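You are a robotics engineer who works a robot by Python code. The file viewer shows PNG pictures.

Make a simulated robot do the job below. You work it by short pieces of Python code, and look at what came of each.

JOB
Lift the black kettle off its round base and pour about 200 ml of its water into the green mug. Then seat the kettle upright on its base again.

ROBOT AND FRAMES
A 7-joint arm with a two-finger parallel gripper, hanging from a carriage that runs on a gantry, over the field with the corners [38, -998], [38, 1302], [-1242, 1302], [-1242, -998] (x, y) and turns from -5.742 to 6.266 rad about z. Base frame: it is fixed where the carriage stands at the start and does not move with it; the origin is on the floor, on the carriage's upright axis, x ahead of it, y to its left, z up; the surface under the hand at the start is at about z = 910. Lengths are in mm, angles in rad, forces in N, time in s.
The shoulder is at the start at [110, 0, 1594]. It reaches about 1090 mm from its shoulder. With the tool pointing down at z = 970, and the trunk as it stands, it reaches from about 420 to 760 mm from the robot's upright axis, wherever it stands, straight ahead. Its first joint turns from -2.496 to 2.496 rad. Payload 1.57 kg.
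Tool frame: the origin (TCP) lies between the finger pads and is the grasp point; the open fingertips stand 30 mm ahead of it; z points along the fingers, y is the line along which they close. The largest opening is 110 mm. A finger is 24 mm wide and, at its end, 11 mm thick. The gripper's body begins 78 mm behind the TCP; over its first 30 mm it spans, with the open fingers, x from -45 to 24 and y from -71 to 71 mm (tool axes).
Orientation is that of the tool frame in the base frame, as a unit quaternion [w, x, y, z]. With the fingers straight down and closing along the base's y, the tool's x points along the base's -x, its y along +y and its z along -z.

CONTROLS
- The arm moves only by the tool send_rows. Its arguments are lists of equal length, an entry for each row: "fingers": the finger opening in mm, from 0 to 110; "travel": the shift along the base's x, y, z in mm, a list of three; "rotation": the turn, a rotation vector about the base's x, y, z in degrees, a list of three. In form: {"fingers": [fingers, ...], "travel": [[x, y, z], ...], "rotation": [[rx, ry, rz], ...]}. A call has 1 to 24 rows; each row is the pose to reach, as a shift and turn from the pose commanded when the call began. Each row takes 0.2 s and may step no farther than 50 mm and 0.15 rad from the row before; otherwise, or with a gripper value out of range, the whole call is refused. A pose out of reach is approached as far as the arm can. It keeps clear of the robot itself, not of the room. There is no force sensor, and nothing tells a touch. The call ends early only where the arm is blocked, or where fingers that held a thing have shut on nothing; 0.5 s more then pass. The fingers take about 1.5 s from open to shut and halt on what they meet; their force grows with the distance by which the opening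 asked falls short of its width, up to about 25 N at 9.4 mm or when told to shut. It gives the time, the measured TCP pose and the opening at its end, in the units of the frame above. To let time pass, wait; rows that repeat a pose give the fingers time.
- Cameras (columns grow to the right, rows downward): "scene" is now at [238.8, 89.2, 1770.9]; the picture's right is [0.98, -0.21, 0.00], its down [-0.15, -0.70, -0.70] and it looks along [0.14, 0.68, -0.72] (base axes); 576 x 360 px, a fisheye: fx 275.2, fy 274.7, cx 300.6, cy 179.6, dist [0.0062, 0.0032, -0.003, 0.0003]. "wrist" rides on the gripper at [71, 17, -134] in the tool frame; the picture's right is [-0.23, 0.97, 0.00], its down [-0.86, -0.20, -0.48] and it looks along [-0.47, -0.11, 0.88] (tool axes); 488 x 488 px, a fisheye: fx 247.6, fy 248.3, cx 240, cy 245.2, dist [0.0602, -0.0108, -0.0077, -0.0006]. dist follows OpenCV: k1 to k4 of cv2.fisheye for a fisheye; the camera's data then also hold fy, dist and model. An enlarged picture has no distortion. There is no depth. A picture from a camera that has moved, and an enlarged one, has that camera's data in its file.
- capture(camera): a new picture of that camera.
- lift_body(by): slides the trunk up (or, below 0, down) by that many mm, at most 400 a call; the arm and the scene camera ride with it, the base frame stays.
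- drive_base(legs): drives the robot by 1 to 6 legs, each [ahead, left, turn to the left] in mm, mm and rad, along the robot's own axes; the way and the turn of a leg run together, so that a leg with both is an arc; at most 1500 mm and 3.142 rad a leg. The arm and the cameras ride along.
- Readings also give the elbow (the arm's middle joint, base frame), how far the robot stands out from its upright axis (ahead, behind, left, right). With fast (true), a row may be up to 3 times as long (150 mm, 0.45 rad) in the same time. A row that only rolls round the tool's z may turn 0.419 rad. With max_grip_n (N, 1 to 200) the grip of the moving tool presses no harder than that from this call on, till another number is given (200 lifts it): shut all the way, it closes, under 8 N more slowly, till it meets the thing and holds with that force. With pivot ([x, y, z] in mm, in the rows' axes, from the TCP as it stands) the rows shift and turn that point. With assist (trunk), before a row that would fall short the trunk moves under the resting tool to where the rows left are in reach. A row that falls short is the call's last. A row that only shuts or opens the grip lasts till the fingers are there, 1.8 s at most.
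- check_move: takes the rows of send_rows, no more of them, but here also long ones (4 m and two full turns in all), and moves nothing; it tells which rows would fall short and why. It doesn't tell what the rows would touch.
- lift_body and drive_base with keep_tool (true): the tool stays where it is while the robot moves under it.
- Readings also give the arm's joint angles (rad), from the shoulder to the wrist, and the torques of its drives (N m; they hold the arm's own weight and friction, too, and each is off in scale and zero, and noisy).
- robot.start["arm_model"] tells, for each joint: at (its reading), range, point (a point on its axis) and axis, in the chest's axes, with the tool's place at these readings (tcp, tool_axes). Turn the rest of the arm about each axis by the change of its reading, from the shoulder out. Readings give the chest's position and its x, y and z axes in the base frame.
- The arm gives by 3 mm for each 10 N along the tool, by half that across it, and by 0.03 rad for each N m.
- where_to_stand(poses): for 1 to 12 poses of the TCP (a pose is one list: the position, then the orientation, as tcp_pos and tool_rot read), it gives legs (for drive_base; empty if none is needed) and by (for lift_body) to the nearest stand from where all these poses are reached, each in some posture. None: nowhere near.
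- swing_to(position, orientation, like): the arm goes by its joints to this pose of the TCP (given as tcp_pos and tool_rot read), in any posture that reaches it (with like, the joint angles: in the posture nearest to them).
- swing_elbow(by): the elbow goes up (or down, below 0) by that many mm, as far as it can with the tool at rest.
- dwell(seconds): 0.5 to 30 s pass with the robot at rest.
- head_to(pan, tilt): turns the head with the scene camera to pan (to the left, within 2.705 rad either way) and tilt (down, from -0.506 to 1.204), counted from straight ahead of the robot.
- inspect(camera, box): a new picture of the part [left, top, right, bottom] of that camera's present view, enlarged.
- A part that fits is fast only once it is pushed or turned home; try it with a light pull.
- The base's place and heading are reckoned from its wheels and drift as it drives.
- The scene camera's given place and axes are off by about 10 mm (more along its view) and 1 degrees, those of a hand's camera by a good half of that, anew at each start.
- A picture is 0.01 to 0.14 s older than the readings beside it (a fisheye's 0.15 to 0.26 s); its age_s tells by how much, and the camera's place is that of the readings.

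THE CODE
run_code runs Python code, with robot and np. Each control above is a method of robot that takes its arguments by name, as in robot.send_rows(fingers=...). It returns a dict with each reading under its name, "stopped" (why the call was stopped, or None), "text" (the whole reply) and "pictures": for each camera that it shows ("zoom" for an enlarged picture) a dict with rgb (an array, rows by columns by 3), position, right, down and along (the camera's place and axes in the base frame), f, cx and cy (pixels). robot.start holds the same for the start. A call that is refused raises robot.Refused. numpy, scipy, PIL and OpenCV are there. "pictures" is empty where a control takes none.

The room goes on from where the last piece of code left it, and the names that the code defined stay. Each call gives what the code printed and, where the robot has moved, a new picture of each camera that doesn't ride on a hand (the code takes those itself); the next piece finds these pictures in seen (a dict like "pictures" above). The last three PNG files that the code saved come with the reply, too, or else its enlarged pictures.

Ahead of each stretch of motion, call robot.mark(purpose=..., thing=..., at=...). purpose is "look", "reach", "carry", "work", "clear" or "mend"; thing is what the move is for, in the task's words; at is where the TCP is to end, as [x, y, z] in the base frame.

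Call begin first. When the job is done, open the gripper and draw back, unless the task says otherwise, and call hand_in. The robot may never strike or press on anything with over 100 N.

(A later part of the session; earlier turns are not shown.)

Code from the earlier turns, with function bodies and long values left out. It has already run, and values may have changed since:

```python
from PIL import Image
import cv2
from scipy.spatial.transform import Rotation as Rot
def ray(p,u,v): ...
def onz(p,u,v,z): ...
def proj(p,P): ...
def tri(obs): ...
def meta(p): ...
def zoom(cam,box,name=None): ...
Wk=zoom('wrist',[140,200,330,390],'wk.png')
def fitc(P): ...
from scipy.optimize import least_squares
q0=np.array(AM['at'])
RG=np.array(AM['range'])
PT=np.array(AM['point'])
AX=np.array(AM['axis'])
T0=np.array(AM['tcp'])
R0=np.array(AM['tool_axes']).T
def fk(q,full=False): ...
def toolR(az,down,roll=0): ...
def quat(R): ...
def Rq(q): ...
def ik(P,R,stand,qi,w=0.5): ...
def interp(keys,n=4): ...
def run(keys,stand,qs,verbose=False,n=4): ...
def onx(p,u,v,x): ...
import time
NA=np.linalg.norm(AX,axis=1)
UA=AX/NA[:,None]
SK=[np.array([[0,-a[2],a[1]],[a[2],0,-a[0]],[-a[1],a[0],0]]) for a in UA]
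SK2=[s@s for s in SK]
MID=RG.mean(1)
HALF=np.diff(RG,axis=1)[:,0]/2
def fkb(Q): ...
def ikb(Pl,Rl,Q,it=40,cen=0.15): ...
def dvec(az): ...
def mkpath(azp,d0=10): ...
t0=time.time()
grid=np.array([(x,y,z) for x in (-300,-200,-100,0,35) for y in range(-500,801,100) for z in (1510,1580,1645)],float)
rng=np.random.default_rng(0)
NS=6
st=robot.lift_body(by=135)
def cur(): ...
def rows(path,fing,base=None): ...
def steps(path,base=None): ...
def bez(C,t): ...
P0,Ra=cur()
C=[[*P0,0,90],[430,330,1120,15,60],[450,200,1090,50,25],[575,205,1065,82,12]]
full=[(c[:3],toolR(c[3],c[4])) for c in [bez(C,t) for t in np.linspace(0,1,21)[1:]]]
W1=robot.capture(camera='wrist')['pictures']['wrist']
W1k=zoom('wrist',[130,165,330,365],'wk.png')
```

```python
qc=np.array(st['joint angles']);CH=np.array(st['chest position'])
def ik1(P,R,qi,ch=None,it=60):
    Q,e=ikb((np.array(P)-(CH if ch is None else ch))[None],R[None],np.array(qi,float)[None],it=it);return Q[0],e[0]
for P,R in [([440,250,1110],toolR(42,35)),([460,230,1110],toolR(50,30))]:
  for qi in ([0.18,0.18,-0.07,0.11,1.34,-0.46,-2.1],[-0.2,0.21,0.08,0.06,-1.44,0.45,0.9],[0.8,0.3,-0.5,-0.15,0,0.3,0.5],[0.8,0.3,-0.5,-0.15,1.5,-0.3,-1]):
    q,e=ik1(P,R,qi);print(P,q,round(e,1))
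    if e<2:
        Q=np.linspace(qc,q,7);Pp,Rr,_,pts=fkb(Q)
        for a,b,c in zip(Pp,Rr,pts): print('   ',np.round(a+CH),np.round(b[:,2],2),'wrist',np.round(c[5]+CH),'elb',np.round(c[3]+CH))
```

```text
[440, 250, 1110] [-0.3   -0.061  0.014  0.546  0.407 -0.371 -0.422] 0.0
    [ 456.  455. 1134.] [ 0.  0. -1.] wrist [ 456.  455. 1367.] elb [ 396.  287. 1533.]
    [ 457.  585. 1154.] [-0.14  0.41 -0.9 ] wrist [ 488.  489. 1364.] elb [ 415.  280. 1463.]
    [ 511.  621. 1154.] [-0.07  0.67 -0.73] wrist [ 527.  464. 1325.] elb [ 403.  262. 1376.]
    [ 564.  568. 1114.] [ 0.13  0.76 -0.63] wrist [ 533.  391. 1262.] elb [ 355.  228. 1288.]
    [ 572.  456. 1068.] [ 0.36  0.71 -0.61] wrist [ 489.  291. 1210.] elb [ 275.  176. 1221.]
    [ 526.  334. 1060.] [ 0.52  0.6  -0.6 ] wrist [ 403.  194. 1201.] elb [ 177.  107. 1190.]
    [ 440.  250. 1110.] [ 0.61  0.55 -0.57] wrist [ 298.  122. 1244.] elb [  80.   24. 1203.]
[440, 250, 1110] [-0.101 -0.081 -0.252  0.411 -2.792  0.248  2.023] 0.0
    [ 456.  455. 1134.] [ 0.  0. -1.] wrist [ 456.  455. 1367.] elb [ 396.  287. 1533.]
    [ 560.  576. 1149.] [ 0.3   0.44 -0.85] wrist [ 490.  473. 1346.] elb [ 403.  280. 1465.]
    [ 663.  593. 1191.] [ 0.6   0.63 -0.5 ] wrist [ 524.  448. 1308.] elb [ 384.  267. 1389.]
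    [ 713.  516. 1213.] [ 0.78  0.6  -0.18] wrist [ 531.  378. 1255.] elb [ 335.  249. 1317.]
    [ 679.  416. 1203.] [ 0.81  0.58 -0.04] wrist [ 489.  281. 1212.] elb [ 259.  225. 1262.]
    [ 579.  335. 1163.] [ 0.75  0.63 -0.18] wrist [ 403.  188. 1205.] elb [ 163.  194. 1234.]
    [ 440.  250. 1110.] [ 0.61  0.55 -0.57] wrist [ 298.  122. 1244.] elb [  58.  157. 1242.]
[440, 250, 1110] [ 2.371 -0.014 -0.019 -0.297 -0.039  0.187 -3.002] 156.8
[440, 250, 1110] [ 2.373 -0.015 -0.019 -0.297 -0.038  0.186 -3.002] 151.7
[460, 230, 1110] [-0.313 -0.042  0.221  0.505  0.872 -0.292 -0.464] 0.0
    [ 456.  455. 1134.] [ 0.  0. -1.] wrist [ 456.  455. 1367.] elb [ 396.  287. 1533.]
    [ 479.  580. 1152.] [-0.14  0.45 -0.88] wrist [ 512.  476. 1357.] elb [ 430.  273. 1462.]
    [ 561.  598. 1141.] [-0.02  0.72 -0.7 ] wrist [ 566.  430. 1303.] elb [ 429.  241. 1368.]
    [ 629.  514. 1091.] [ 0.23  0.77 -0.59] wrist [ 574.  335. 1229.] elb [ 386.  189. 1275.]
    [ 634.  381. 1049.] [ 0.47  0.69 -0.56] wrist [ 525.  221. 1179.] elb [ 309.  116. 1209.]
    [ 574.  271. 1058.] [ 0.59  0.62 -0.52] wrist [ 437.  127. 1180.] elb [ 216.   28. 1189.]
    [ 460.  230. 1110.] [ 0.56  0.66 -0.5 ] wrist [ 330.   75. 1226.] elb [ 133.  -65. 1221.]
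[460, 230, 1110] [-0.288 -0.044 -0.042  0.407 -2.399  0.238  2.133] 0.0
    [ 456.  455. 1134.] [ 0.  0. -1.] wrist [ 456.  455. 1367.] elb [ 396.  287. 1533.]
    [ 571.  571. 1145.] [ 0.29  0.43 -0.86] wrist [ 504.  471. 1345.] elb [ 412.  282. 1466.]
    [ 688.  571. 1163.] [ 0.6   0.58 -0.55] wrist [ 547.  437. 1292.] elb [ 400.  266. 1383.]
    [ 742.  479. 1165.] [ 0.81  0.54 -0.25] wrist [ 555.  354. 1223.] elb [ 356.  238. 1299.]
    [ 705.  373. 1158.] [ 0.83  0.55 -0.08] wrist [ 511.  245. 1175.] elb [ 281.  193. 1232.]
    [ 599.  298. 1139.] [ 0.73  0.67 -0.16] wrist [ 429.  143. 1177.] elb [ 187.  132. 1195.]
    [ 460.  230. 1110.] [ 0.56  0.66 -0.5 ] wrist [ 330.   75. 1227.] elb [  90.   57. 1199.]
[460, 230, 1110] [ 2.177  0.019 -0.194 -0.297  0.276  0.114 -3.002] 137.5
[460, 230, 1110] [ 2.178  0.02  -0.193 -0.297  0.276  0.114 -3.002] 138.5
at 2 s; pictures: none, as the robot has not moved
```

```python
def optpath(qa,Pg,Rg,qg,N=16):
    Qi=np.linspace(qa,qg,N+1)[1:]
    def f(x):
        Q=np.vstack([qa,x.reshape(N,7)]);P,R,_,pts=fkb(Q);P=P+CH
        dR=Rot.from_matrix(R[1:]@R[:-1].transpose(0,2,1)).as_rotvec()
        u=np.abs((Q[1:]-MID)/HALF)
        dk=np.linalg.norm(P[1:,:2]-[605,420],axis=1)
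        return np.r_[(np.diff(P,axis=0)*0.6).ravel(),(dR*200).ravel(),(np.diff(Q,axis=0)*NA*60).ravel(),(np.maximum(u-0.88,0)*120).ravel(),
          np.maximum(165-dk,0),np.maximum(1040-P[1:,2],0),10*(P[-1]-Pg),3000*Rot.from_matrix(R[-1]@Rg.T).as_rotvec()]
    s=least_squares(f,np.clip(Qi,RG[:,0]+1e-3,RG[:,1]-1e-3).ravel(),bounds=(np.tile(RG[:,0],N),np.tile(RG[:,1],N)),max_nfev=40)
    return s.x.reshape(N,7),s.cost
Qp,cst=optpath(qc,np.array([460,230,1100.]),toolR(50,30),np.array([-0.2,0.0,0.1,0.45,0.8,-0.3,-0.8]))
Pp,Rr,_,pts=fkb(Qp);print(cst)
for q,a,b,c in zip(Qp,Pp,Rr,pts): print(q,np.round(a+CH),np.round(b[:,2],2),'wrist',np.round(c[5]+CH),'elb',np.round(c[3]+CH))
pa=[(a+CH,b) for a,b in zip(Pp,Rr)]
print(steps(pa));print(robot.check_move(**rows(pa,110))['text'])
```

```text
13394.582853699289
[-0.147  0.539 -0.553 -0.101  0.005 -0.369  1.196] [ 473.  505. 1140.] [ 0.06  0.06 -1.  ] wrist [ 459.  490. 1372.] elb [ 394.  311. 1522.]
[-0.252  0.518 -0.47  -0.071 -0.088 -0.37   1.112] [ 505.  544. 1146.] [ 0.12  0.13 -0.98] wrist [ 477.  513. 1375.] elb [ 398.  326. 1507.]
[-0.339  0.497 -0.385 -0.037 -0.15  -0.369  0.99 ] [ 548.  568. 1151.] [ 0.19  0.19 -0.96] wrist [ 504.  523. 1375.] elb [ 404.  333. 1488.]
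[-0.409  0.476 -0.302  0.    -0.174 -0.366  0.839] [ 595.  578. 1155.] [ 0.26  0.26 -0.93] wrist [ 536.  518. 1373.] elb [ 413.  331. 1466.]
[-0.454  0.455 -0.227  0.038 -0.157 -0.359  0.669] [ 645.  571. 1159.] [ 0.32  0.31 -0.89] wrist [ 570.  499. 1367.] elb [ 423.  320. 1442.]
[-0.469  0.431 -0.162  0.076 -0.103 -0.354  0.488] [ 692.  547. 1160.] [ 0.38  0.36 -0.85] wrist [ 603.  464. 1358.] elb [ 434.  299. 1416.]
[-0.458  0.403 -0.109  0.118 -0.021 -0.356  0.305] [ 732.  508. 1156.] [ 0.43  0.39 -0.81] wrist [ 631.  417. 1345.] elb [ 443.  269. 1385.]
[-0.438  0.366 -0.059  0.167  0.082 -0.367  0.133] [ 756.  460. 1148.] [ 0.47  0.42 -0.78] wrist [ 647.  363. 1329.] elb [ 443.  232. 1348.]
[-0.418  0.322 -0.009  0.222  0.203 -0.383 -0.013] [ 763.  408. 1138.] [ 0.5   0.44 -0.74] wrist [ 646.  305. 1311.] elb [ 431.  191. 1309.]
[-0.395  0.273  0.038  0.276  0.335 -0.395 -0.126] [ 751.  358. 1128.] [ 0.53  0.47 -0.7 ] wrist [ 627.  248. 1292.] elb [ 408.  146. 1272.]
[-0.368  0.221  0.081  0.328  0.467 -0.4   -0.207] [ 722.  313. 1119.] [ 0.55  0.5  -0.67] wrist [ 594.  196. 1274.] elb [ 374.  100. 1240.]
[-0.343  0.167  0.118  0.375  0.588 -0.395 -0.265] [ 679.  280. 1111.] [ 0.56  0.53 -0.63] wrist [ 548.  155. 1258.] elb [ 329.   57. 1217.]
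[-0.328  0.113  0.148  0.415  0.683 -0.378 -0.312] [ 627.  260. 1105.] [ 0.57  0.57 -0.59] wrist [ 494.  128. 1243.] elb [ 280.   21. 1204.]
[-0.323  0.061  0.17   0.448  0.756 -0.352 -0.363] [ 572.  250. 1101.] [ 0.57  0.6  -0.56] wrist [ 440.  109. 1231.] elb [ 229.   -8. 1200.]
[-0.316  0.009  0.192  0.474  0.824 -0.321 -0.43 ] [ 517.  240. 1100.] [ 0.56  0.64 -0.53] wrist [ 385.   92. 1222.] elb [ 179.  -36. 1205.]
[-0.313 -0.043  0.213  0.494  0.89  -0.284 -0.515] [ 460.  230. 1100.] [ 0.56  0.66 -0.5 ] wrist [ 330.   76. 1217.] elb [ 131.  -62. 1220.]
(np.float64(57.22264736793866), 0.10785313823751905)
would fall short: row 12, 13, 14, 15, 16 (row 12: joint 3, 4 at its end (1 is at the shoulder); short by 52.0 mm and 0.07 rad; another posture of the arm reaches the last pose; with assist the robot looks for a place from which the rows are in reach)
at 2 s; pictures: scene
```

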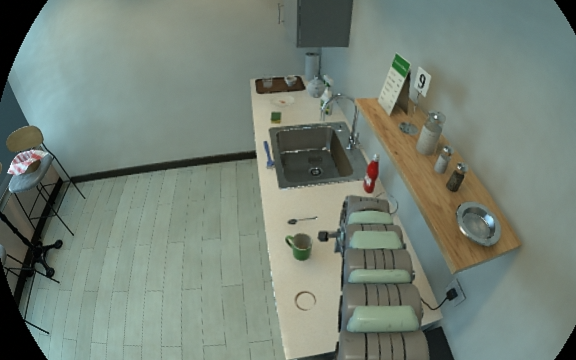

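```python
def onplane(p,u,v,P,n):
    r=ray(p,u,v); o=np.array(p['position']); return o+r*((np.array(P)-o)@n)/(r@n)
print('base',fitc([onz(W1k,u,v,910) for u,v in [(190,146),(215,127),(245,117),(275,114),(305,117),(335,129),(362,148)]]))
print('0.5 mark',tri([(Wk,276,238),(W1k,283,166)]))
print('lever corner',tri([(Wk,128,198),(W1k,188,151)]))
K3=np.array([606,422,0.]);d=dvec(82);n=dvec(172)
for uv in [(160,272),(160,307),(120,286),(90,308),(68,340),(60,365),(125,316),(108,335),(100,358)]:
    X=onplane(W1k,*uv,K3,n);print(uv,round(-(X-K3)@d),round(X[2]))
for uv in [(283,166),(283,196),(284,234),(285,286)]:
    print(onplane(W1k,*uv,K3+n*75,n))
def test(pa,shift=(0,0,0),f=110):
    return robot.check_move(**rows([(np.array(P)-shift,R) for P,R in pa],f))['text']
for sh in [(0,0,0),(0,-100,0),(0,-200,0),(-100,0,0),(-100,-100,0),(-200,0,0),(-150,100,0)]:
    pa=[([450,330,1050],toolR(15,70)),([470,220,1060],toolR(50,40))]+mkpath(95,15)
    print(sh,test(pa,np.array(sh)))
```

```text
base (array([603.27 , 423.352]), np.float64(89.30090895710262), np.float64(0.32345792466902545))
0.5 mark (array([530.38 , 445.034, 966.588]), [0.4858231849709719, 0.48582318497092886])
lever corner (array([516.81 , 383.113, 940.694]), [1.2432248538183022, 1.2432248538182933])
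(160, 272) 81 961
(160, 307) 74 999
(120, 286) 107 973
(90, 308) 121 995
(68, 340) 126 1023
(60, 365) 124 1043
(125, 316) 95 1005
(108, 335) 102 1021
(100, 358) 102 1040
[533.492 444.977 960.302]
[533.373 444.128 999.308]
[ 533.323  443.773 1038.812]
[ 533.248  443.239 1080.312]
(0, 0, 0) would fall short: row 1, 2, 3, 4, 5, 6, 7, 8, 9 (row 1: joint 2, 3 at its end (1 is at the shoulder); short by 122.0 mm and 0.349 rad; another posture of the arm reaches the last pose; with assist the robot looks for a place from which the rows are in reach)
(0, -100, 0) would fall short: row 1, 2, 3, 4, 5, 6, 7, 8, 9 (row 1: joint 3, 4 at its end (1 is at the shoulder); short by 26.0 mm and 0.122 rad; no clear posture reaches the last pose from here; it does with the tool turned by [0.262, 0.017, 0.0] rad about the base axes; with assist the robot looks for a place from which the rows are in reach)
(0, -200, 0) would fall short: row 2, 3, 4, 5, 6, 7, 8, 9 (row 2: joint 3, 4 at its end (1 is at the shoulder); short by 74.0 mm and 0.524 rad; no clear posture reaches the last pose from here; with assist the robot looks for a place from which the rows are in reach)
(-100, 0, 0) would fall short: row 1, 2, 3, 4, 5, 6, 7, 8, 9 (row 1: joint 2, 3, 4 at its end (1 is at the shoulder); short by 88.0 mm and 0.209 rad; another posture of the arm reaches the last pose; with assist the robot looks for a place from which the rows are in reach)
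(-100, -100, 0) would fall short: row 2, 3, 4, 5, 6, 7, 8, 9 (row 2: joint 3, 4 at its end (1 is at the shoulder); short by 87.0 mm and 0.628 rad; no clear posture reaches the last pose from here; it does with the tool turned by [0.524, 0.052, 0.0] rad about the base axes; with assist the robot looks for a place from which the rows are in reach)
(-200, 0, 0) would fall short: row 2, 3, 4, 5, 6, 9 (row 2: joint 3 at its end (1 is at the shoulder); short by 79.0 mm and 0.559 rad; no clear posture reaches the last pose from here; it does with the tool turned by [0.262, 0.017, 0.0] rad about the base axes; with assist the robot looks for a place from which the rows are in reach)
(-150, 100, 0) would fall short: row 1, 2, 3, 4, 5, 6, 7, 8, 9 (row 1: joint 2, 3 at its end (1 is at the shoulder); short by 210.0 mm and 0.332 rad; another posture of the arm reaches the last pose; with assist the robot looks for a place from which the rows are in reach)
at 2 s; pictures: scene
```

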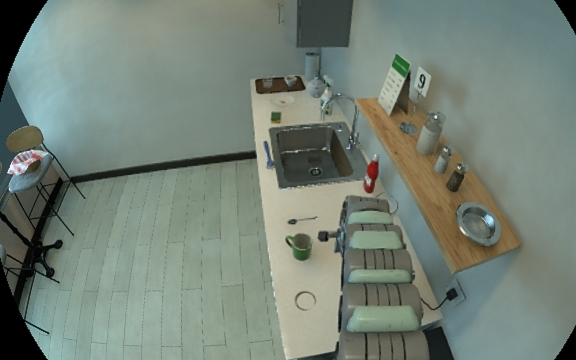

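```python
GP=np.array([[x,y,z] for x in (-12,12) for y in (-71,71) for z in (30,-30)]+[[x,y,z] for x in (-45,24) for y in (-75,75) for z in (-78,-150)]+[[90,17,-134],[90,17,-110]],float)
def clear(P,R):
    X=P[:,None]+np.einsum('nij,kj->nki',R,GP)
    dk=np.hypot(np.maximum(np.linalg.norm(X[...,:2]-[605,422],axis=-1)-78,0),np.maximum(X[...,2]-1110,0))
    dh=np.hypot(np.maximum(np.linalg.norm(X[...,:2]-[591,325],axis=-1)-35,0),np.maximum(X[...,2]-1120,0))
    dm=np.hypot(np.maximum(np.linalg.norm(X[...,:2]-[355,625],axis=-1)-60,0),np.maximum(X[...,2]-1005,0))
    return np.minimum(np.minimum(np.minimum(dk,dh),dm),X[...,2]-910).min(1)
def optswing(Pg,Rg,qg):
    def f(q):
        Q=np.linspace(qc,q,13);P,R,_,pts=fkb(Q);P=P+CH
        dR=Rot.from_matrix(R[1:]@R[:-1].transpose(0,2,1)).as_rotvec()
        u=np.abs((q-MID)/HALF)
        return np.r_[(np.diff(P,axis=0)).ravel(),(dR*100).ravel(),np.maximum(u-0.85,0)*500,4*np.maximum(55-clear(P,R),0),1.0*(P[-1]-Pg),200*Rot.from_matrix(R[-1]@Rg.T).as_rotvec()]
    s=least_squares(f,qg,bounds=(RG[:,0],RG[:,1]));return s.x,s.cost
for Pg,Rg in [([450,260,1090],toolR(48,35,180)),([430,300,1090],toolR(40,45,150)),([480,220,1090],toolR(60,30,180))]:
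  for qg in ([0.3,0.0,-0.3,0.4,0.8,-0.4,2.0],[0.5,0.1,-0.5,0.2,1.2,-0.4,1.2]):
    q,c=optswing(np.array(Pg),Rg,np.array(qg));print(Pg,q,round(c))
    Q=np.linspace(qc,q,7);Pp,Rr,_,pts=fkb(Q);cl=clear(Pp+CH,Rr)
    for a,b,c,e in zip(Pp,Rr,pts,cl): print('   ',np.round(a+CH),np.round(b[:,2],2),np.round(b[:,0],2),'wrist',np.round(c[5]+CH),'elb',np.round(c[3]+CH),round(e))
```

```text
[450, 260, 1090] [ 0.849 -0.264 -0.504  0.469  0.164 -0.604  0.693] 20013
    [ 456.  455. 1134.] [ 0.  0. -1.] [-1.  0. -0.] wrist [ 456.  455. 1367.] elb [ 396.  287. 1533.] 64
    [ 418.  519. 1131.] [-0.28  0.3  -0.91] [-0.95  0.07  0.31] wrist [ 482.  448. 1343.] elb [ 417.  241. 1452.] 81
    [ 439.  550. 1164.] [-0.35  0.62 -0.7 ] [-0.83  0.14  0.54] wrist [ 522.  405. 1327.] elb [ 398.  204. 1381.] 75
    [ 496.  527. 1192.] [-0.22  0.86 -0.46] [-0.67  0.21  0.71] wrist [ 547.  326. 1298.] elb [ 351.  187. 1335.] 59
    [ 538.  456. 1193.] [ 0.06  0.96 -0.29] [-0.46  0.28  0.84] wrist [ 525.  233. 1260.] elb [ 294.  196. 1323.] 63
    [ 527.  370. 1177.] [ 0.34  0.91 -0.25] [-0.2   0.33  0.92] wrist [ 448.  159. 1235.] elb [ 245.  225. 1351.] 59
    [ 463.  306. 1178.] [ 0.53  0.78 -0.32] [0.09 0.32 0.94] wrist [ 339.  124. 1252.] elb [ 220.  258. 1416.] 54
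[450, 260, 1090] [ 0.519  0.082 -0.36   0.185  1.071 -0.406  1.186] 54664
    [ 456.  455. 1134.] [ 0.  0. -1.] [-1.  0. -0.] wrist [ 456.  455. 1367.] elb [ 396.  287. 1533.] 64
    [ 426.  504. 1130.] [-0.27  0.26 -0.93] [-0.93  0.19  0.32] wrist [ 488.  443. 1346.] elb [ 429.  252. 1483.] 87
    [ 434.  544. 1151.] [-0.39  0.55 -0.74] [-0.74  0.29  0.61] wrist [ 525.  416. 1322.] elb [ 444.  213. 1428.] 87
    [ 475.  558. 1179.] [-0.35  0.8  -0.49] [-0.49  0.29  0.82] wrist [ 557.  372. 1293.] elb [ 439.  175. 1373.] 80
    [ 535.  537. 1200.] [-0.17  0.96 -0.24] [-0.25  0.2   0.95] wrist [ 574.  315. 1256.] elb [ 414.  145. 1321.] 64
    [ 592.  483. 1206.] [ 0.1   0.99 -0.04] [-0.07  0.05  1.  ] wrist [ 569.  251. 1215.] elb [ 372.  125. 1278.] 50
    [ 627.  405. 1199.] [0.38 0.92 0.09] [ 0.03 -0.11  0.99] wrist [ 537.  191. 1177.] elb [ 317.  119. 1249.] 46
[430, 300, 1090] [ 0.185 -0.084 -0.337  0.517  0.409 -0.551  1.19 ] 21552
    [ 456.  455. 1134.] [ 0.  0. -1.] [-1.  0. -0.] wrist [ 456.  455. 1367.] elb [ 396.  287. 1533.] 64
    [ 423.  559. 1153.] [-0.22  0.34 -0.92] [-0.96  0.1   0.26] wrist [ 473.  481. 1367.] elb [ 410.  268. 1466.] 101
    [ 443.  607. 1188.] [-0.28  0.63 -0.73] [-0.85  0.19  0.49] wrist [ 507.  461. 1357.] elb [ 397.  248. 1395.] 107
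    [ 489.  590. 1201.] [-0.18  0.82 -0.54] [-0.7   0.28  0.65] wrist [ 530.  399. 1327.] elb [ 357.  228. 1330.] 85
    [ 519.  520. 1186.] [ 0.02  0.9  -0.43] [-0.54  0.37  0.76] wrist [ 514.  310. 1285.] elb [ 291.  213. 1281.] 62
    [ 505.  421. 1160.] [ 0.24  0.88 -0.42] [-0.38  0.48  0.79] wrist [ 449.  217. 1257.] elb [ 207.  204. 1257.] 59
    [ 443.  321. 1153.] [ 0.4   0.78 -0.49] [-0.23  0.6   0.77] wrist [ 349.  141. 1267.] elb [ 114.  200. 1266.] 53
[430, 300, 1090] [ 0.661 -0.226 -0.523  0.466  0.046 -0.576  0.499] 18919
    [ 456.  455. 1134.] [ 0.  0. -1.] [-1.  0. -0.] wrist [ 456.  455. 1367.] elb [ 396.  287. 1533.] 64
    [ 412.  529. 1133.] [-0.25  0.29 -0.92] [-0.97  0.    0.26] wrist [ 470.  460. 1348.] elb [ 409.  251. 1456.] 85
    [ 424.  569. 1165.] [-0.33  0.59 -0.73] [-0.9   0.04  0.44] wrist [ 501.  431. 1336.] elb [ 389.  222. 1388.] 83
    [ 472.  556. 1190.] [-0.23  0.82 -0.52] [-0.81  0.14  0.57] wrist [ 526.  365. 1312.] elb [ 343.  208. 1342.] 65
    [ 512.  494. 1186.] [-0.    0.93 -0.38] [-0.67  0.28  0.69] wrist [ 513.  278. 1275.] elb [ 285.  213. 1326.] 53
    [ 503.  408. 1162.] [ 0.24  0.9  -0.35] [-0.45  0.43  0.79] wrist [ 447.  198. 1244.] elb [ 229.  235. 1345.] 68
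    [ 434.  333. 1147.] [ 0.4   0.81 -0.44] [-0.16  0.54  0.83] wrist [ 341.  146. 1250.] elb [ 191.  264. 1399.] 53
[480, 220, 1090] [ 0.308  0.011 -0.266  0.413  0.754 -0.441  1.89 ] 30961
    [ 456.  455. 1134.] [ 0.  0. -1.] [-1.  0. -0.] wrist [ 456.  455. 1367.] elb [ 396.  287. 1533.] 64
    [ 446.  546. 1151.] [-0.2   0.35 -0.91] [-0.91  0.27  0.3 ] wrist [ 494.  464. 1364.] elb [ 425.  259. 1475.] 94
    [ 488.  588. 1184.] [-0.23  0.66 -0.72] [-0.68  0.42  0.61] wrist [ 542.  435. 1351.] elb [ 431.  228. 1409.] 93
    [ 556.  570. 1202.] [-0.1   0.86 -0.5 ] [-0.36  0.44  0.82] wrist [ 578.  370. 1319.] elb [ 411.  196. 1342.] 78
    [ 611.  500. 1197.] [ 0.14  0.93 -0.34] [-0.07  0.36  0.93] wrist [ 579.  284. 1277.] elb [ 365.  169. 1283.] 63
    [ 625.  402. 1179.] [ 0.38  0.89 -0.26] [0.14 0.23 0.96] wrist [ 536.  195. 1240.] elb [ 297.  151. 1241.] 51
    [ 590.  305. 1171.] [ 0.58  0.78 -0.24] [0.26 0.11 0.96] wrist [ 456.  123. 1228.] elb [ 214.  143. 1222.] 50
[480, 220, 1090] [ 0.538  0.081 -0.35   0.186  1.078 -0.42   1.196] 50182
    [ 456.  455. 1134.] [ 0.  0. -1.] [-1.  0. -0.] wrist [ 456.  455. 1367.] elb [ 396.  287. 1533.] 64
    [ 428.  502. 1130.] [-0.27  0.26 -0.93] [-0.92  0.2   0.33] wrist [ 491.  441. 1346.] elb [ 431.  250. 1483.] 86
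    [ 437.  539. 1150.] [-0.4   0.55 -0.74] [-0.73  0.3   0.62] wrist [ 529.  412. 1322.] elb [ 447.  210. 1428.] 84
    [ 480.  550. 1177.] [-0.36  0.8  -0.49] [-0.47  0.3   0.83] wrist [ 563.  365. 1290.] elb [ 442.  171. 1371.] 76
    [ 539.  527. 1196.] [-0.18  0.95 -0.24] [-0.23  0.2   0.95] wrist [ 580.  305. 1252.] elb [ 416.  139. 1319.] 59
    [ 594.  471. 1201.] [ 0.09  1.   -0.04] [-0.06  0.04  1.  ] wrist [ 573.  239. 1210.] elb [ 373.  118. 1275.] 47
    [ 626.  392. 1195.] [0.37 0.92 0.1 ] [ 0.04 -0.12  0.99] wrist [ 539.  177. 1171.] elb [ 317.  112. 1245.] 46
at 2 s; pictures: none, as the robot has not moved
```

```python
def mkpath(azp,d0=10,roll=180,tm=85):
    K3=np.array([605,420,0.]);G=K3-dvec(82)*100+[0,0,1060];Rg=toolR(82,d0,roll)
    lip=Rg.T@(K3+dvec(82)*80+[0,0,1105]-G)
    ks=[(G-Rg[:,2]*70,Rg),(G,Rg),(G+[0,0,50],Rg)]
    M=np.array([360,625,0.])
    for t,zl,back in [(15,1130,60),(35,1080,30),(60,1045,20),(tm,1030,15)]:
        R=toolR(azp,d0+t,roll);ks.append((M-dvec(azp)*back+[0,0,zl]-R@lip,R))
    return ks
grid=np.array([(x,y,1643) for x in (-200,-150,-100,-50,0,35) for y in range(-200,301,50)],float);NS=4
for d0 in (10,35):
  for azp in (90,105,120):
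    ks=mkpath(azp,d0);path=[ks[0]]+interp(ks,3)
    B=np.repeat(grid,NS,0);Q=np.tile([0.18,0.18,-0.07,0.11,1.34,-0.46,1.0],(len(B),1))+HALF*rng.uniform(-.3,.3,(len(B),7))
    worst=np.zeros(len(B));um=np.zeros(len(B));Qs=[]
    for i,(P,R) in enumerate(path):
        Q,e=ikb(P-B,R[None],Q,it=60 if i==0 else 15)
        worst=np.maximum(worst,e);um=np.maximum(um,np.abs((Q-MID)/HALF).max(1));Qs.append(Q)
    Qs=np.array(Qs);sc=um+worst*0.05
    print(d0,azp,'wrists',[np.round(P-233*R[:,2]) for P,R in ks[1:]]);done=set()
    for j in np.argsort(sc):
        if tuple(B[j]) in done: continue
        done.add(tuple(B[j]))
        if len(done)<6 or (B[j][0]==0 and B[j][1]==0): print(B[j],round(um[j],2),round(worst[j],1),Qs[3,j],Qs[-1,j])
```

```text
10 90 wrists [array([ 559.,   94., 1100.]), array([ 559.,   94., 1150.]), array([ 360.,  168., 1232.]), array([ 360.,  257., 1311.]), array([ 360.,  396., 1397.]), array([ 360.,  570., 1438.])]
[   0.  -50. 1643.] 0.96 0.0 [ 0.144  0.189 -0.112  0.106  1.322 -0.426  1.037] [-1.464  0.522  0.233 -0.004 -0.046 -0.541  2.568]
[   0.    0. 1643.] 0.99 0.0 [ 0.104  0.177 -0.039  0.138  1.39  -0.464  1.105] [-1.721  0.512  0.428  0.009 -0.03  -0.551  2.433]
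[  35.  -50. 1643.] 0.99 0.0 [ 0.046  0.147 -0.067  0.169  1.365 -0.436  1.154] [-1.599  0.522  0.293 -0.004 -0.044 -0.541  2.583]
[  35. -100. 1643.] 0.95 2.1 [-0.055  0.171 -0.073  0.133  1.436 -0.397  1.085] [-1.054  0.484 -0.11   0.068 -0.049 -0.603  2.836]
[   0.   50. 1643.] 1.0 1.4 [ 0.127  0.172  0.005  0.15   1.425 -0.497  1.121] [-1.911  0.45   0.571  0.067  0.141 -0.602  2.371]
10 105 wrists [array([ 559.,   94., 1100.]), array([ 559.,   94., 1150.]), array([ 478.,  184., 1232.]), array([ 455.,  270., 1311.]), array([ 419.,  404., 1397.]), array([ 374.,  572., 1438.])]
[   0.  -50. 1643.] 0.9 0.0 [ 0.166  0.188 -0.122  0.104  1.302 -0.426  1.033] [-1.388  0.522  0.192 -0.004 -0.062 -0.537  2.313]
[  35.  -50. 1643.] 0.92 0.0 [-0.003  0.151 -0.043  0.168  1.418 -0.434  1.154] [-1.537  0.521  0.261 -0.003 -0.06  -0.538  2.322]
[   0.    0. 1643.] 0.95 0.0 [-0.511  0.298  0.26  -0.123  1.835 -0.529  0.531] [-1.662  0.512  0.401  0.01  -0.047 -0.546  2.168]
[  35.    0. 1643.] 0.95 0.0 [-0.026  0.143  0.026  0.181  1.51  -0.463  1.175] [-1.79   0.502  0.451  0.022 -0.021 -0.556  2.196]
[   0.   50. 1643.] 0.98 0.0 [ 0.11   0.173  0.013  0.148  1.442 -0.497  1.119] [-1.853  0.455  0.547  0.067  0.108 -0.595  2.094]
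10 120 wrists [array([ 559.,   94., 1100.]), array([ 559.,   94., 1150.]), array([ 588.,  230., 1232.]), array([ 544.,  306., 1311.]), array([ 474.,  427., 1397.]), array([ 388.,  577., 1438.])]
[   0.  -50. 1643.] 0.88 0.0 [ 0.162  0.188 -0.121  0.104  1.306 -0.426  1.034] [-1.275  0.521  0.121 -0.003 -0.075 -0.532  2.08 ]
[  35.  -50. 1643.] 0.9 0.0 [-0.012  0.151 -0.039  0.167  1.427 -0.433  1.153] [-1.447  0.522  0.209 -0.003 -0.074 -0.532  2.076]
[   0.    0. 1643.] 0.93 0.0 [ 0.087  0.178 -0.03   0.137  1.407 -0.464  1.104] [-1.586  0.515  0.359  0.006 -0.065 -0.535  1.914]
[  35.    0. 1643.] 0.95 0.0 [-0.021  0.143  0.024  0.181  1.506 -0.463  1.175] [-1.719  0.507  0.414  0.016 -0.046 -0.545  1.936]
[   0.   50. 1643.] 0.96 0.0 [ 0.109  0.173  0.014  0.148  1.443 -0.497  1.119] [-1.788  0.475  0.515  0.05   0.04  -0.572  1.815]
35 90 wrists [array([ 565.,  132., 1194.]), array([ 565.,  132., 1244.]), array([ 360.,  230., 1312.]), array([ 360.,  342., 1365.]), array([ 360.,  496., 1410.]), array([ 360.,  666., 1407.])]
[ -50.   50. 1643.] 0.98 0.0 [-0.333  0.222  0.218  0.186  1.309 -0.461  1.573] [-1.075  0.521 -0.008 -0.037 -0.245 -0.626  2.642]
[-100.  100. 1643.] 0.99 0.0 [-0.182  0.284  0.179  0.107  1.213 -0.479  1.354] [-1.197  0.527  0.148 -0.052 -0.327 -0.596  2.469]
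[   0.   50. 1643.] 1.0 6.8 [-0.375  0.167  0.249  0.248  1.38  -0.451  1.701] [-1.352  0.533  0.144 -0.061 -0.26  -0.605  2.632]
[ -50.  100. 1643.] 1.0 13.8 [-0.258  0.216  0.233  0.19   1.334 -0.487  1.524] [-1.437  0.533  0.273 -0.061 -0.339 -0.588  2.47 ]
[-100.  150. 1643.] 1.0 14.0 [-0.112  0.285  0.19   0.103  1.209 -0.503  1.297] [-1.442  0.528  0.347 -0.054 -0.389 -0.577  2.329]
[   0.    0. 1643.] 1.0 19.0 [-0.457  0.179  0.232  0.24   1.333 -0.428  1.751] [-1.14   0.493 -0.026  0.022 -0.226 -0.681  2.712]
35 105 wrists [array([ 565.,  132., 1194.]), array([ 565.,  132., 1244.]), array([ 462.,  243., 1312.]), array([ 433.,  352., 1365.]), array([ 393.,  501., 1410.]), array([ 349.,  665., 1407.])]
[ -50.   50. 1643.] 0.97 0.0 [-0.331  0.222  0.217  0.187  1.307 -0.461  1.574] [-1.186  0.52   0.055 -0.039 -0.359 -0.596  2.374]
[-100.  100. 1643.] 0.97 0.0 [-0.184  0.284  0.18   0.106  1.215 -0.479  1.353] [-1.289  0.519  0.197 -0.039 -0.415 -0.573  2.207]
[   0.   50. 1643.] 0.99 0.0 [-0.376  0.167  0.249  0.248  1.381 -0.451  1.701] [-1.432  0.527  0.183 -0.051 -0.364 -0.585  2.377]
[-100.  150. 1643.] 0.99 0.0 [-0.106  0.284  0.186  0.105  1.205 -0.503  1.303] [-1.514  0.516  0.379 -0.036 -0.443 -0.555  2.078]
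[ -50.  100. 1643.] 1.0 0.0 [-0.258  0.216  0.233  0.19   1.334 -0.487  1.524] [-1.511  0.523  0.306 -0.046 -0.417 -0.568  2.218]
[   0.    0. 1643.] 0.99 15.7 [-0.456  0.179  0.231  0.241  1.331 -0.428  1.752] [-1.144  0.482 -0.041  0.04  -0.349 -0.675  2.45 ]
35 120 wrists [array([ 565.,  132., 1194.]), array([ 565.,  132., 1244.]), array([ 558.,  283., 1312.]), array([ 501.,  380., 1365.]), array([ 424.,  514., 1410.]), array([ 340.,  660., 1407.])]
[-100.   50. 1643.] 0.9 0.0 [-0.24   0.29   0.16   0.1    1.201 -0.453  1.389] [-0.905  0.487 -0.112  0.023 -0.466 -0.615  2.116]
[-100.  100. 1643.] 0.93 0.0 [-0.183  0.284  0.179  0.106  1.214 -0.479  1.353] [-1.38   0.508  0.248 -0.021 -0.466 -0.545  1.943]
[ -50.   50. 1643.] 0.93 0.0 [-0.332  0.222  0.218  0.187  1.308 -0.461  1.573] [-1.307  0.513  0.128 -0.028 -0.443 -0.566  2.101]
[  35.    0. 1643.] 0.94 0.0 [-0.485  0.144  0.247  0.278  1.357 -0.416  1.836] [-1.217  0.511 -0.035 -0.022 -0.384 -0.604  2.31 ]
[-100.  150. 1643.] 0.96 0.0 [-0.117  0.285  0.193  0.101  1.212 -0.503  1.294] [-1.588  0.5    0.415 -0.015 -0.457 -0.53   1.823]
[   0.    0. 1643.] 0.93 6.7 [-0.458  0.179  0.232  0.24   1.333 -0.428  1.751] [-0.809  0.506 -0.289 -0.014 -0.405 -0.624  2.402]
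at 2 s; pictures: none, as the robot has not moved
```

```python
robot.mark(purpose='reach',thing='black kettle',at=[575,230,1090])
st=robot.drive_base(legs=[[-80,10,0]])
print(st['text'])
qc=np.array(st['joint angles']);CH=np.array(st['chest position'])
W2=robot.capture(camera='wrist')['pictures']['wrist']
W2k=zoom('wrist',[140,190,320,370],'wk.png')
for Pg,Rg in [([450,260,1100],toolR(48,30,180)),([470,240,1100],toolR(55,30,180))]:
  for qg in ([0.3,0.0,-0.3,0.4,0.8,-0.4,2.0],):
    q,c=optswing(np.array(Pg),Rg,np.array(qg));print(Pg,q,round(c))
    Q=np.linspace(qc,q,7);Pp,Rr,_,pts=fkb(Q);cl=clear(Pp+CH,Rr)
    for a,b,c,e in zip(Pp,Rr,pts,cl): print('   ',np.round(a+CH),np.round(b[:,2],2),np.round(b[:,0],2),'wrist',np.round(c[5]+CH),'elb',np.round(c[3]+CH),round(e))
```

```text
time_s: 3.5
tcp_pos: [377.8, 464.5, 1134.2]
tool_rot: [0.0, 0.001, 1.0, 0.0]
gripper_width: 110.0
joint angles: [-0.024, 0.56, -0.628, -0.126, 0.115, -0.368, 1.229]
joint torques: [-0.29, 10.0, 1.66, 2.9, 0.03, -0.13, -0.1]
elbow: [316.1, 295.7, 1533.3]
trunk travel left (down, up): [-582.0, 13.0]
robot x, y, heading: [-78.9, 7.8, 0.0]
stands out: [514.0, 140.0, 525.0, 100.0]
chest position: [-79.5, 9.9, 1643.9]
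chest axes: [[1.0, 0.0, 0.0], [0.0, 1.0, 0.0], [0.0, 0.0, 1.0]]
head pan, tilt: [1.363, 0.801]
[450, 260, 1100] [ 1.153 -0.25  -0.539  0.392 -0.067 -0.586  0.522] 15322
    [ 378.  464. 1136.] [ 0. -0. -1.] [-1.  0. -0.] wrist [ 378.  464. 1369.] elb [ 317.  296. 1534.] 105
    [ 360.  496. 1119.] [-0.25  0.26 -0.93] [-0.96  0.07  0.28] wrist [ 419.  435. 1336.] elb [ 348.  236. 1455.] 99
    [ 391.  510. 1138.] [-0.32  0.57 -0.76] [-0.86  0.16  0.48] wrist [ 466.  378. 1315.] elb [ 337.  185. 1388.] 109
    [ 451.  482. 1162.] [-0.19  0.81 -0.55] [-0.72  0.26  0.64] wrist [ 497.  293. 1290.] elb [ 301.  160. 1344.] 91
    [ 500.  414. 1170.] [ 0.06  0.93 -0.37] [-0.53  0.35  0.77] wrist [ 486.  198. 1257.] elb [ 258.  164. 1333.] 75
    [ 507.  337. 1166.] [ 0.34  0.9  -0.27] [-0.28  0.38  0.88] wrist [ 427.  128. 1230.] elb [ 230.  187. 1359.] 54
    [ 470.  285. 1174.] [ 0.56  0.79 -0.25] [0.   0.3  0.95] wrist [ 340.  101. 1233.] elb [ 227.  211. 1419.] 61
[470, 240, 1100] [ 1.139 -0.202 -0.547  0.371 -0.09  -0.595  0.606] 14713
    [ 378.  464. 1136.] [ 0. -0. -1.] [-1.  0. -0.] wrist [ 378.  464. 1369.] elb [ 317.  296. 1534.] 105
    [ 365.  490. 1120.] [-0.24  0.24 -0.94] [-0.96  0.08  0.26] wrist [ 421.  435. 1339.] elb [ 349.  237. 1459.] 98
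    [ 396.  501. 1136.] [-0.32  0.53 -0.79] [-0.87  0.18  0.46] wrist [ 469.  379. 1321.] elb [ 343.  185. 1395.] 106
    [ 454.  473. 1159.] [-0.22  0.77 -0.6 ] [-0.73  0.27  0.62] wrist [ 505.  294. 1298.] elb [ 312.  155. 1350.] 90
    [ 504.  408. 1169.] [ 0.01  0.91 -0.42] [-0.55  0.36  0.76] wrist [ 502.  197. 1267.] elb [ 273.  152. 1334.] 72
    [ 518.  329. 1166.] [ 0.28  0.91 -0.31] [-0.31  0.39  0.87] wrist [ 453.  117. 1238.] elb [ 244.  170. 1349.] 54
    [ 489.  269. 1170.] [ 0.51  0.82 -0.25] [-0.04  0.32  0.95] wrist [ 371.   78. 1229.] elb [ 237.  193. 1395.] 58
at 4 s; pictures: scene, wk.png
```

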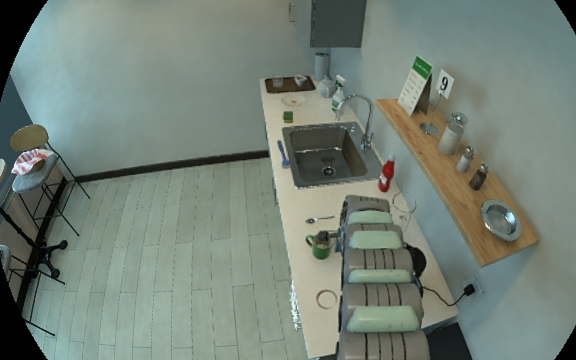

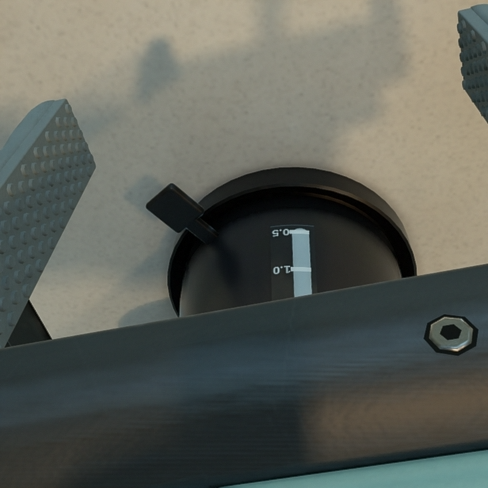

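```python
qpre,e=ik1([575,240,1090],toolR(82,25,180),[-0.1,0.25,0.1,0.1,1.2,-0.45,1.3]);print(qpre,e)
def optswing(Pg,Rg,qg,wq):
    def f(q):
        Q=np.linspace(qc,q,13);P,R,_,pts=fkb(Q);P=P+CH
        dR=Rot.from_matrix(R[1:]@R[:-1].transpose(0,2,1)).as_rotvec()
        u=np.abs((q-MID)/HALF)
        return np.r_[(np.diff(P,axis=0)).ravel(),(dR*100).ravel(),np.maximum(u-0.85,0)*500,4*np.maximum(60-clear(P,R),0),1.0*(P[-1]-Pg),200*Rot.from_matrix(R[-1]@Rg.T).as_rotvec(),wq*(q-qpre)*NA]
    s=least_squares(f,qg,bounds=(RG[:,0],RG[:,1]));return s.x,s.cost
cands=[]
for Pg,Rg in [([450,260,1100],toolR(52,30,180)),([420,280,1080],toolR(52,35,160))]:
  for wq in (30,60):
    q,c=optswing(np.array(Pg),Rg,np.array([0.3,0.0,-0.3,0.4,0.8,-0.4,2.0]),wq);print(Pg,q,round(c));cands.append(q)
    Q=np.linspace(qc,q,7);Pp,Rr,_,pts=fkb(Q);cl=clear(Pp+CH,Rr)
    for a,b,c,e in zip(Pp,Rr,pts,cl): print('   ',np.round(a+CH),np.round(b[:,2],2),np.round(b[:,0],2),'wrist',np.round(c[5]+CH),'elb',np.round(c[3]+CH),round(e))
```

```text
[-0.113  0.225  0.161  0.18   1.392 -0.5    1.441] 1.3905205833053314e-13
[450, 260, 1100] [ 0.999 -0.189 -0.509  0.397  0.119 -0.601  0.725] 19321
    [ 378.  464. 1136.] [ 0. -0. -1.] [-1.  0. -0.] wrist [ 378.  464. 1369.] elb [ 317.  296. 1534.] 105
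    [ 358.  504. 1126.] [-0.25  0.26 -0.93] [-0.95  0.1   0.29] wrist [ 417.  443. 1343.] elb [ 347.  242. 1460.] 106
    [ 386.  522. 1149.] [-0.34  0.56 -0.76] [-0.84  0.18  0.51] wrist [ 465.  392. 1325.] elb [ 341.  195. 1393.] 118
    [ 443.  498. 1174.] [-0.24  0.81 -0.54] [-0.69  0.25  0.68] wrist [ 498.  310. 1300.] elb [ 307.  167. 1344.] 98
    [ 493.  432. 1182.] [ 0.    0.93 -0.36] [-0.5   0.31  0.81] wrist [ 492.  215. 1265.] elb [ 262.  165. 1322.] 85
    [ 505.  350. 1175.] [ 0.29  0.92 -0.25] [-0.28  0.33  0.9 ] wrist [ 437.  135. 1233.] elb [ 221.  186. 1332.] 62
    [ 471.  284. 1172.] [ 0.53  0.82 -0.23] [-0.03  0.29  0.96] wrist [ 347.   93. 1226.] elb [ 200.  217. 1374.] 59
[450, 260, 1100] [ 0.567 -0.014 -0.301  0.409  0.767 -0.587  1.401] 25589
    [ 378.  464. 1136.] [ 0. -0. -1.] [-1.  0. -0.] wrist [ 378.  464. 1369.] elb [ 317.  296. 1534.] 105
    [ 369.  528. 1148.] [-0.25  0.3  -0.92] [-0.92  0.21  0.32] wrist [ 427.  459. 1362.] elb [ 353.  256. 1473.] 127
    [ 409.  553. 1177.] [-0.33  0.6  -0.73] [-0.73  0.33  0.6 ] wrist [ 485.  413. 1348.] elb [ 362.  213. 1407.] 128
    [ 470.  523. 1198.] [-0.24  0.83 -0.51] [-0.5   0.35  0.79] wrist [ 526.  331. 1317.] elb [ 343.  173. 1341.] 103
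    [ 516.  450. 1197.] [-0.04  0.94 -0.33] [-0.3   0.31  0.9 ] wrist [ 525.  230. 1275.] elb [ 297.  146. 1285.] 84
    [ 519.  357. 1185.] [ 0.2   0.95 -0.23] [-0.15  0.26  0.95] wrist [ 474.  135. 1238.] elb [ 231.  137. 1248.] 62
    [ 476.  277. 1178.] [ 0.39  0.9  -0.2 ] [-0.05  0.24  0.97] wrist [ 384.   68. 1225.] elb [ 155.  146. 1235.] 58
[420, 280, 1080] [ 0.549 -0.077 -0.373  0.435  0.467 -0.593  0.989] 18830
    [ 378.  464. 1136.] [ 0. -0. -1.] [-1.  0. -0.] wrist [ 378.  464. 1369.] elb [ 317.  296. 1534.] 105
    [ 357.  532. 1142.] [-0.24  0.29 -0.93] [-0.95  0.12  0.28] wrist [ 413.  465. 1358.] elb [ 344.  260. 1468.] 124
    [ 385.  562. 1169.] [-0.33  0.57 -0.75] [-0.83  0.2   0.52] wrist [ 461.  428. 1344.] elb [ 343.  224. 1400.] 115
    [ 436.  541. 1185.] [-0.25  0.8  -0.55] [-0.68  0.26  0.68] wrist [ 494.  355. 1313.] elb [ 314.  195. 1338.] 105
    [ 475.  476. 1179.] [-0.06  0.92 -0.39] [-0.53  0.31  0.79] wrist [ 488.  262. 1270.] elb [ 261.  179. 1291.] 90
    [ 473.  391. 1160.] [ 0.17  0.93 -0.32] [-0.38  0.36  0.85] wrist [ 433.  174. 1234.] elb [ 193.  182. 1268.] 59
    [ 426.  311. 1148.] [ 0.37  0.87 -0.34] [-0.23  0.44  0.87] wrist [ 339.  110. 1226.] elb [ 120.  202. 1275.] 62
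[420, 280, 1080] [ 0.381 -0.003 -0.271  0.424  0.72  -0.576  1.222] 24694
    [ 378.  464. 1136.] [ 0. -0. -1.] [-1.  0. -0.] wrist [ 378.  464. 1369.] elb [ 317.  296. 1534.] 105
    [ 364.  539. 1150.] [-0.24  0.3  -0.92] [-0.94  0.17  0.29] wrist [ 419.  469. 1365.] elb [ 348.  265. 1474.] 128
    [ 398.  571. 1177.] [-0.32  0.59 -0.74] [-0.8   0.26  0.55] wrist [ 472.  434. 1351.] elb [ 354.  230. 1407.] 121
    [ 452.  549. 1191.] [-0.24  0.8  -0.54] [-0.62  0.3   0.72] wrist [ 509.  362. 1318.] elb [ 333.  196. 1339.] 103
    [ 490.  483. 1183.] [-0.07  0.92 -0.39] [-0.47  0.32  0.82] wrist [ 507.  269. 1275.] elb [ 286.  169. 1281.] 88
    [ 487.  397. 1165.] [ 0.13  0.94 -0.31] [-0.36  0.34  0.87] wrist [ 457.  178. 1238.] elb [ 216.  154. 1241.] 59
    [ 439.  319. 1155.] [ 0.29  0.9  -0.31] [-0.28  0.39  0.87] wrist [ 371.  108. 1228.] elb [ 132.  151. 1225.] 58
at 4 s; pictures: none, as the robot has not moved
```

```python
q=cands[3];P,R=fk(q)
robot.mark(purpose='reach',thing='black kettle',at=[float(a) for a in P+CH])
st=robot.swing_to(position=[float(a) for a in P+CH],orientation=quat(Rot.from_matrix(R).as_matrix()),like=[float(a) for a in q])
print(st['text'],st['stopped'])
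W3=robot.capture(camera='wrist')['pictures']['wrist']
Image.fromarray(W3['rgb']).resize((976,976),Image.LANCZOS).save('w.png')
S3=robot.capture(camera='scene')['pictures']['scene']
def zat(cam,p,P,h,name=None):
    u,v=proj(p,P)[0];return zoom(cam,[int(round(u-h)),int(round(v-h)),int(round(u-h))+2*h,int(round(v-h))+2*h],name)
Z3=zat('scene',S3,[600,400,1020],45,'z.png')
```

```text
time_s: 9.1
tcp_pos: [439.3, 318.7, 1155.0]
tool_rot: [-0.245, 0.546, 0.598, 0.533]
gripper_width: 110.0
joint angles: [0.216, -0.059, -0.337, 0.483, 0.6, -0.576, 1.234]
joint torques: [-0.37, 7.0, -8.11, 2.81, 3.1, -0.11, -0.08]
elbow: [147.0, 115.5, 1232.3]
trunk travel left (down, up): [-582.0, 13.0]
robot x, y, heading: [-79.2, 7.9, 0.0]
stands out: [591.0, 140.0, 351.0, 100.0]
chest position: [-79.8, 10.0, 1644.2]
chest axes: [[1.0, 0.0, 0.0], [0.0, 1.0, 0.0], [0.0, 0.0, 1.0]]
head pan, tilt: [1.363, 0.801] None
at 9 s; pictures: scene, w.png, z.png
```

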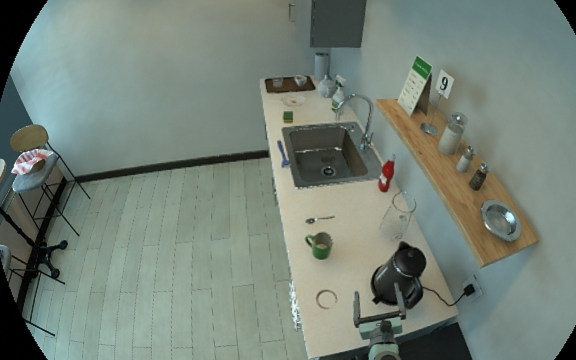

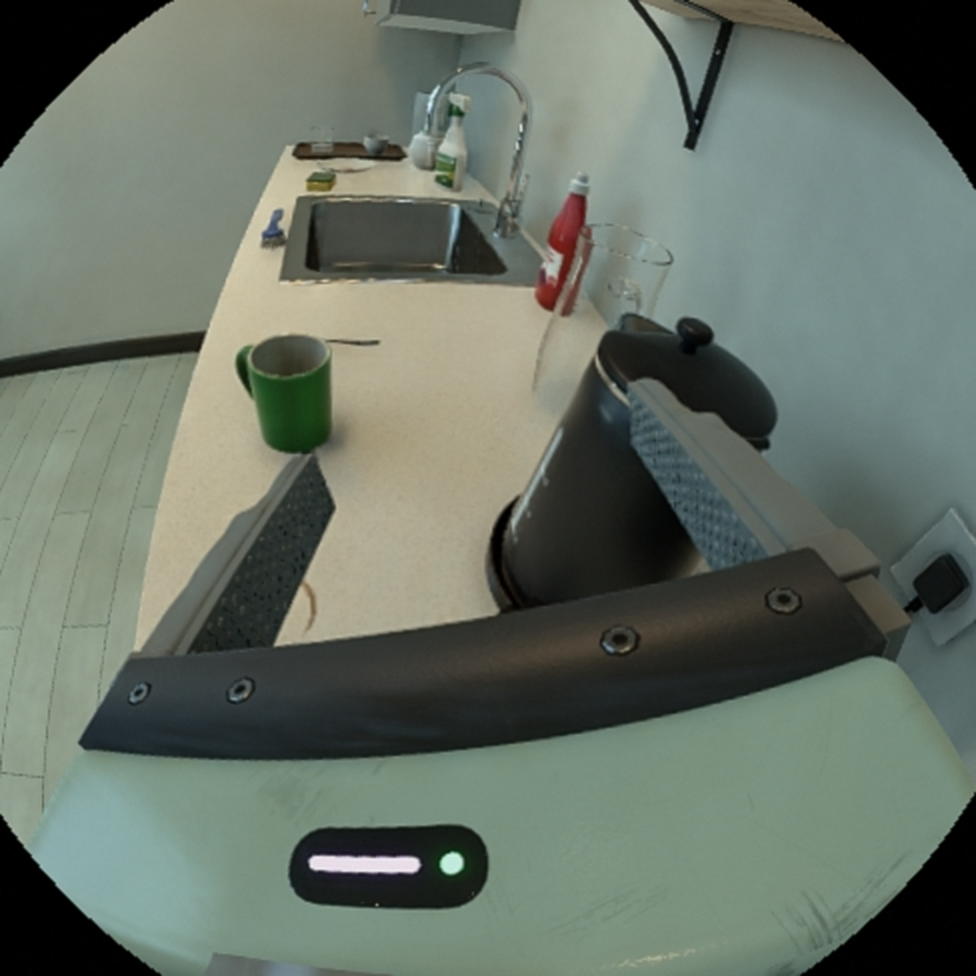

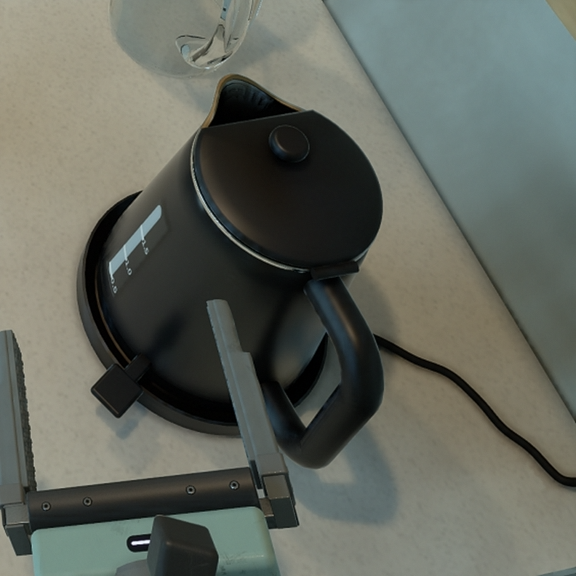

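```python
def show(p,name,g=0.6,s=2,pts=None,lines=None):
    im=(255*(p['rgb']/255.)**g).astype(np.uint8)
    im=cv2.resize(im,None,fx=s,fy=s,interpolation=cv2.INTER_CUBIC)
    if pts is not None:
        for u,v in proj(p,pts): cv2.circle(im,(int(round((u+.5)*s)),int(round((v+.5)*s))),2,(255,0,0),-1)
    if lines is not None:
        for L in lines: cv2.polylines(im,[np.round((proj(p,L)+.5)*s).astype(np.int32)],False,(255,255,0),1,cv2.LINE_AA)
    Image.fromarray(im).save(name)
show(Z3,'a.png')
Z3h=zat('scene',S3,[592,325,1035],20);show(Z3h,'b.png')
W3k=zoom('wrist',[235,140,405,310]);show(W3k,'c.png')
```

```text
at 9 s; pictures: a.png, b.png, c.png
```

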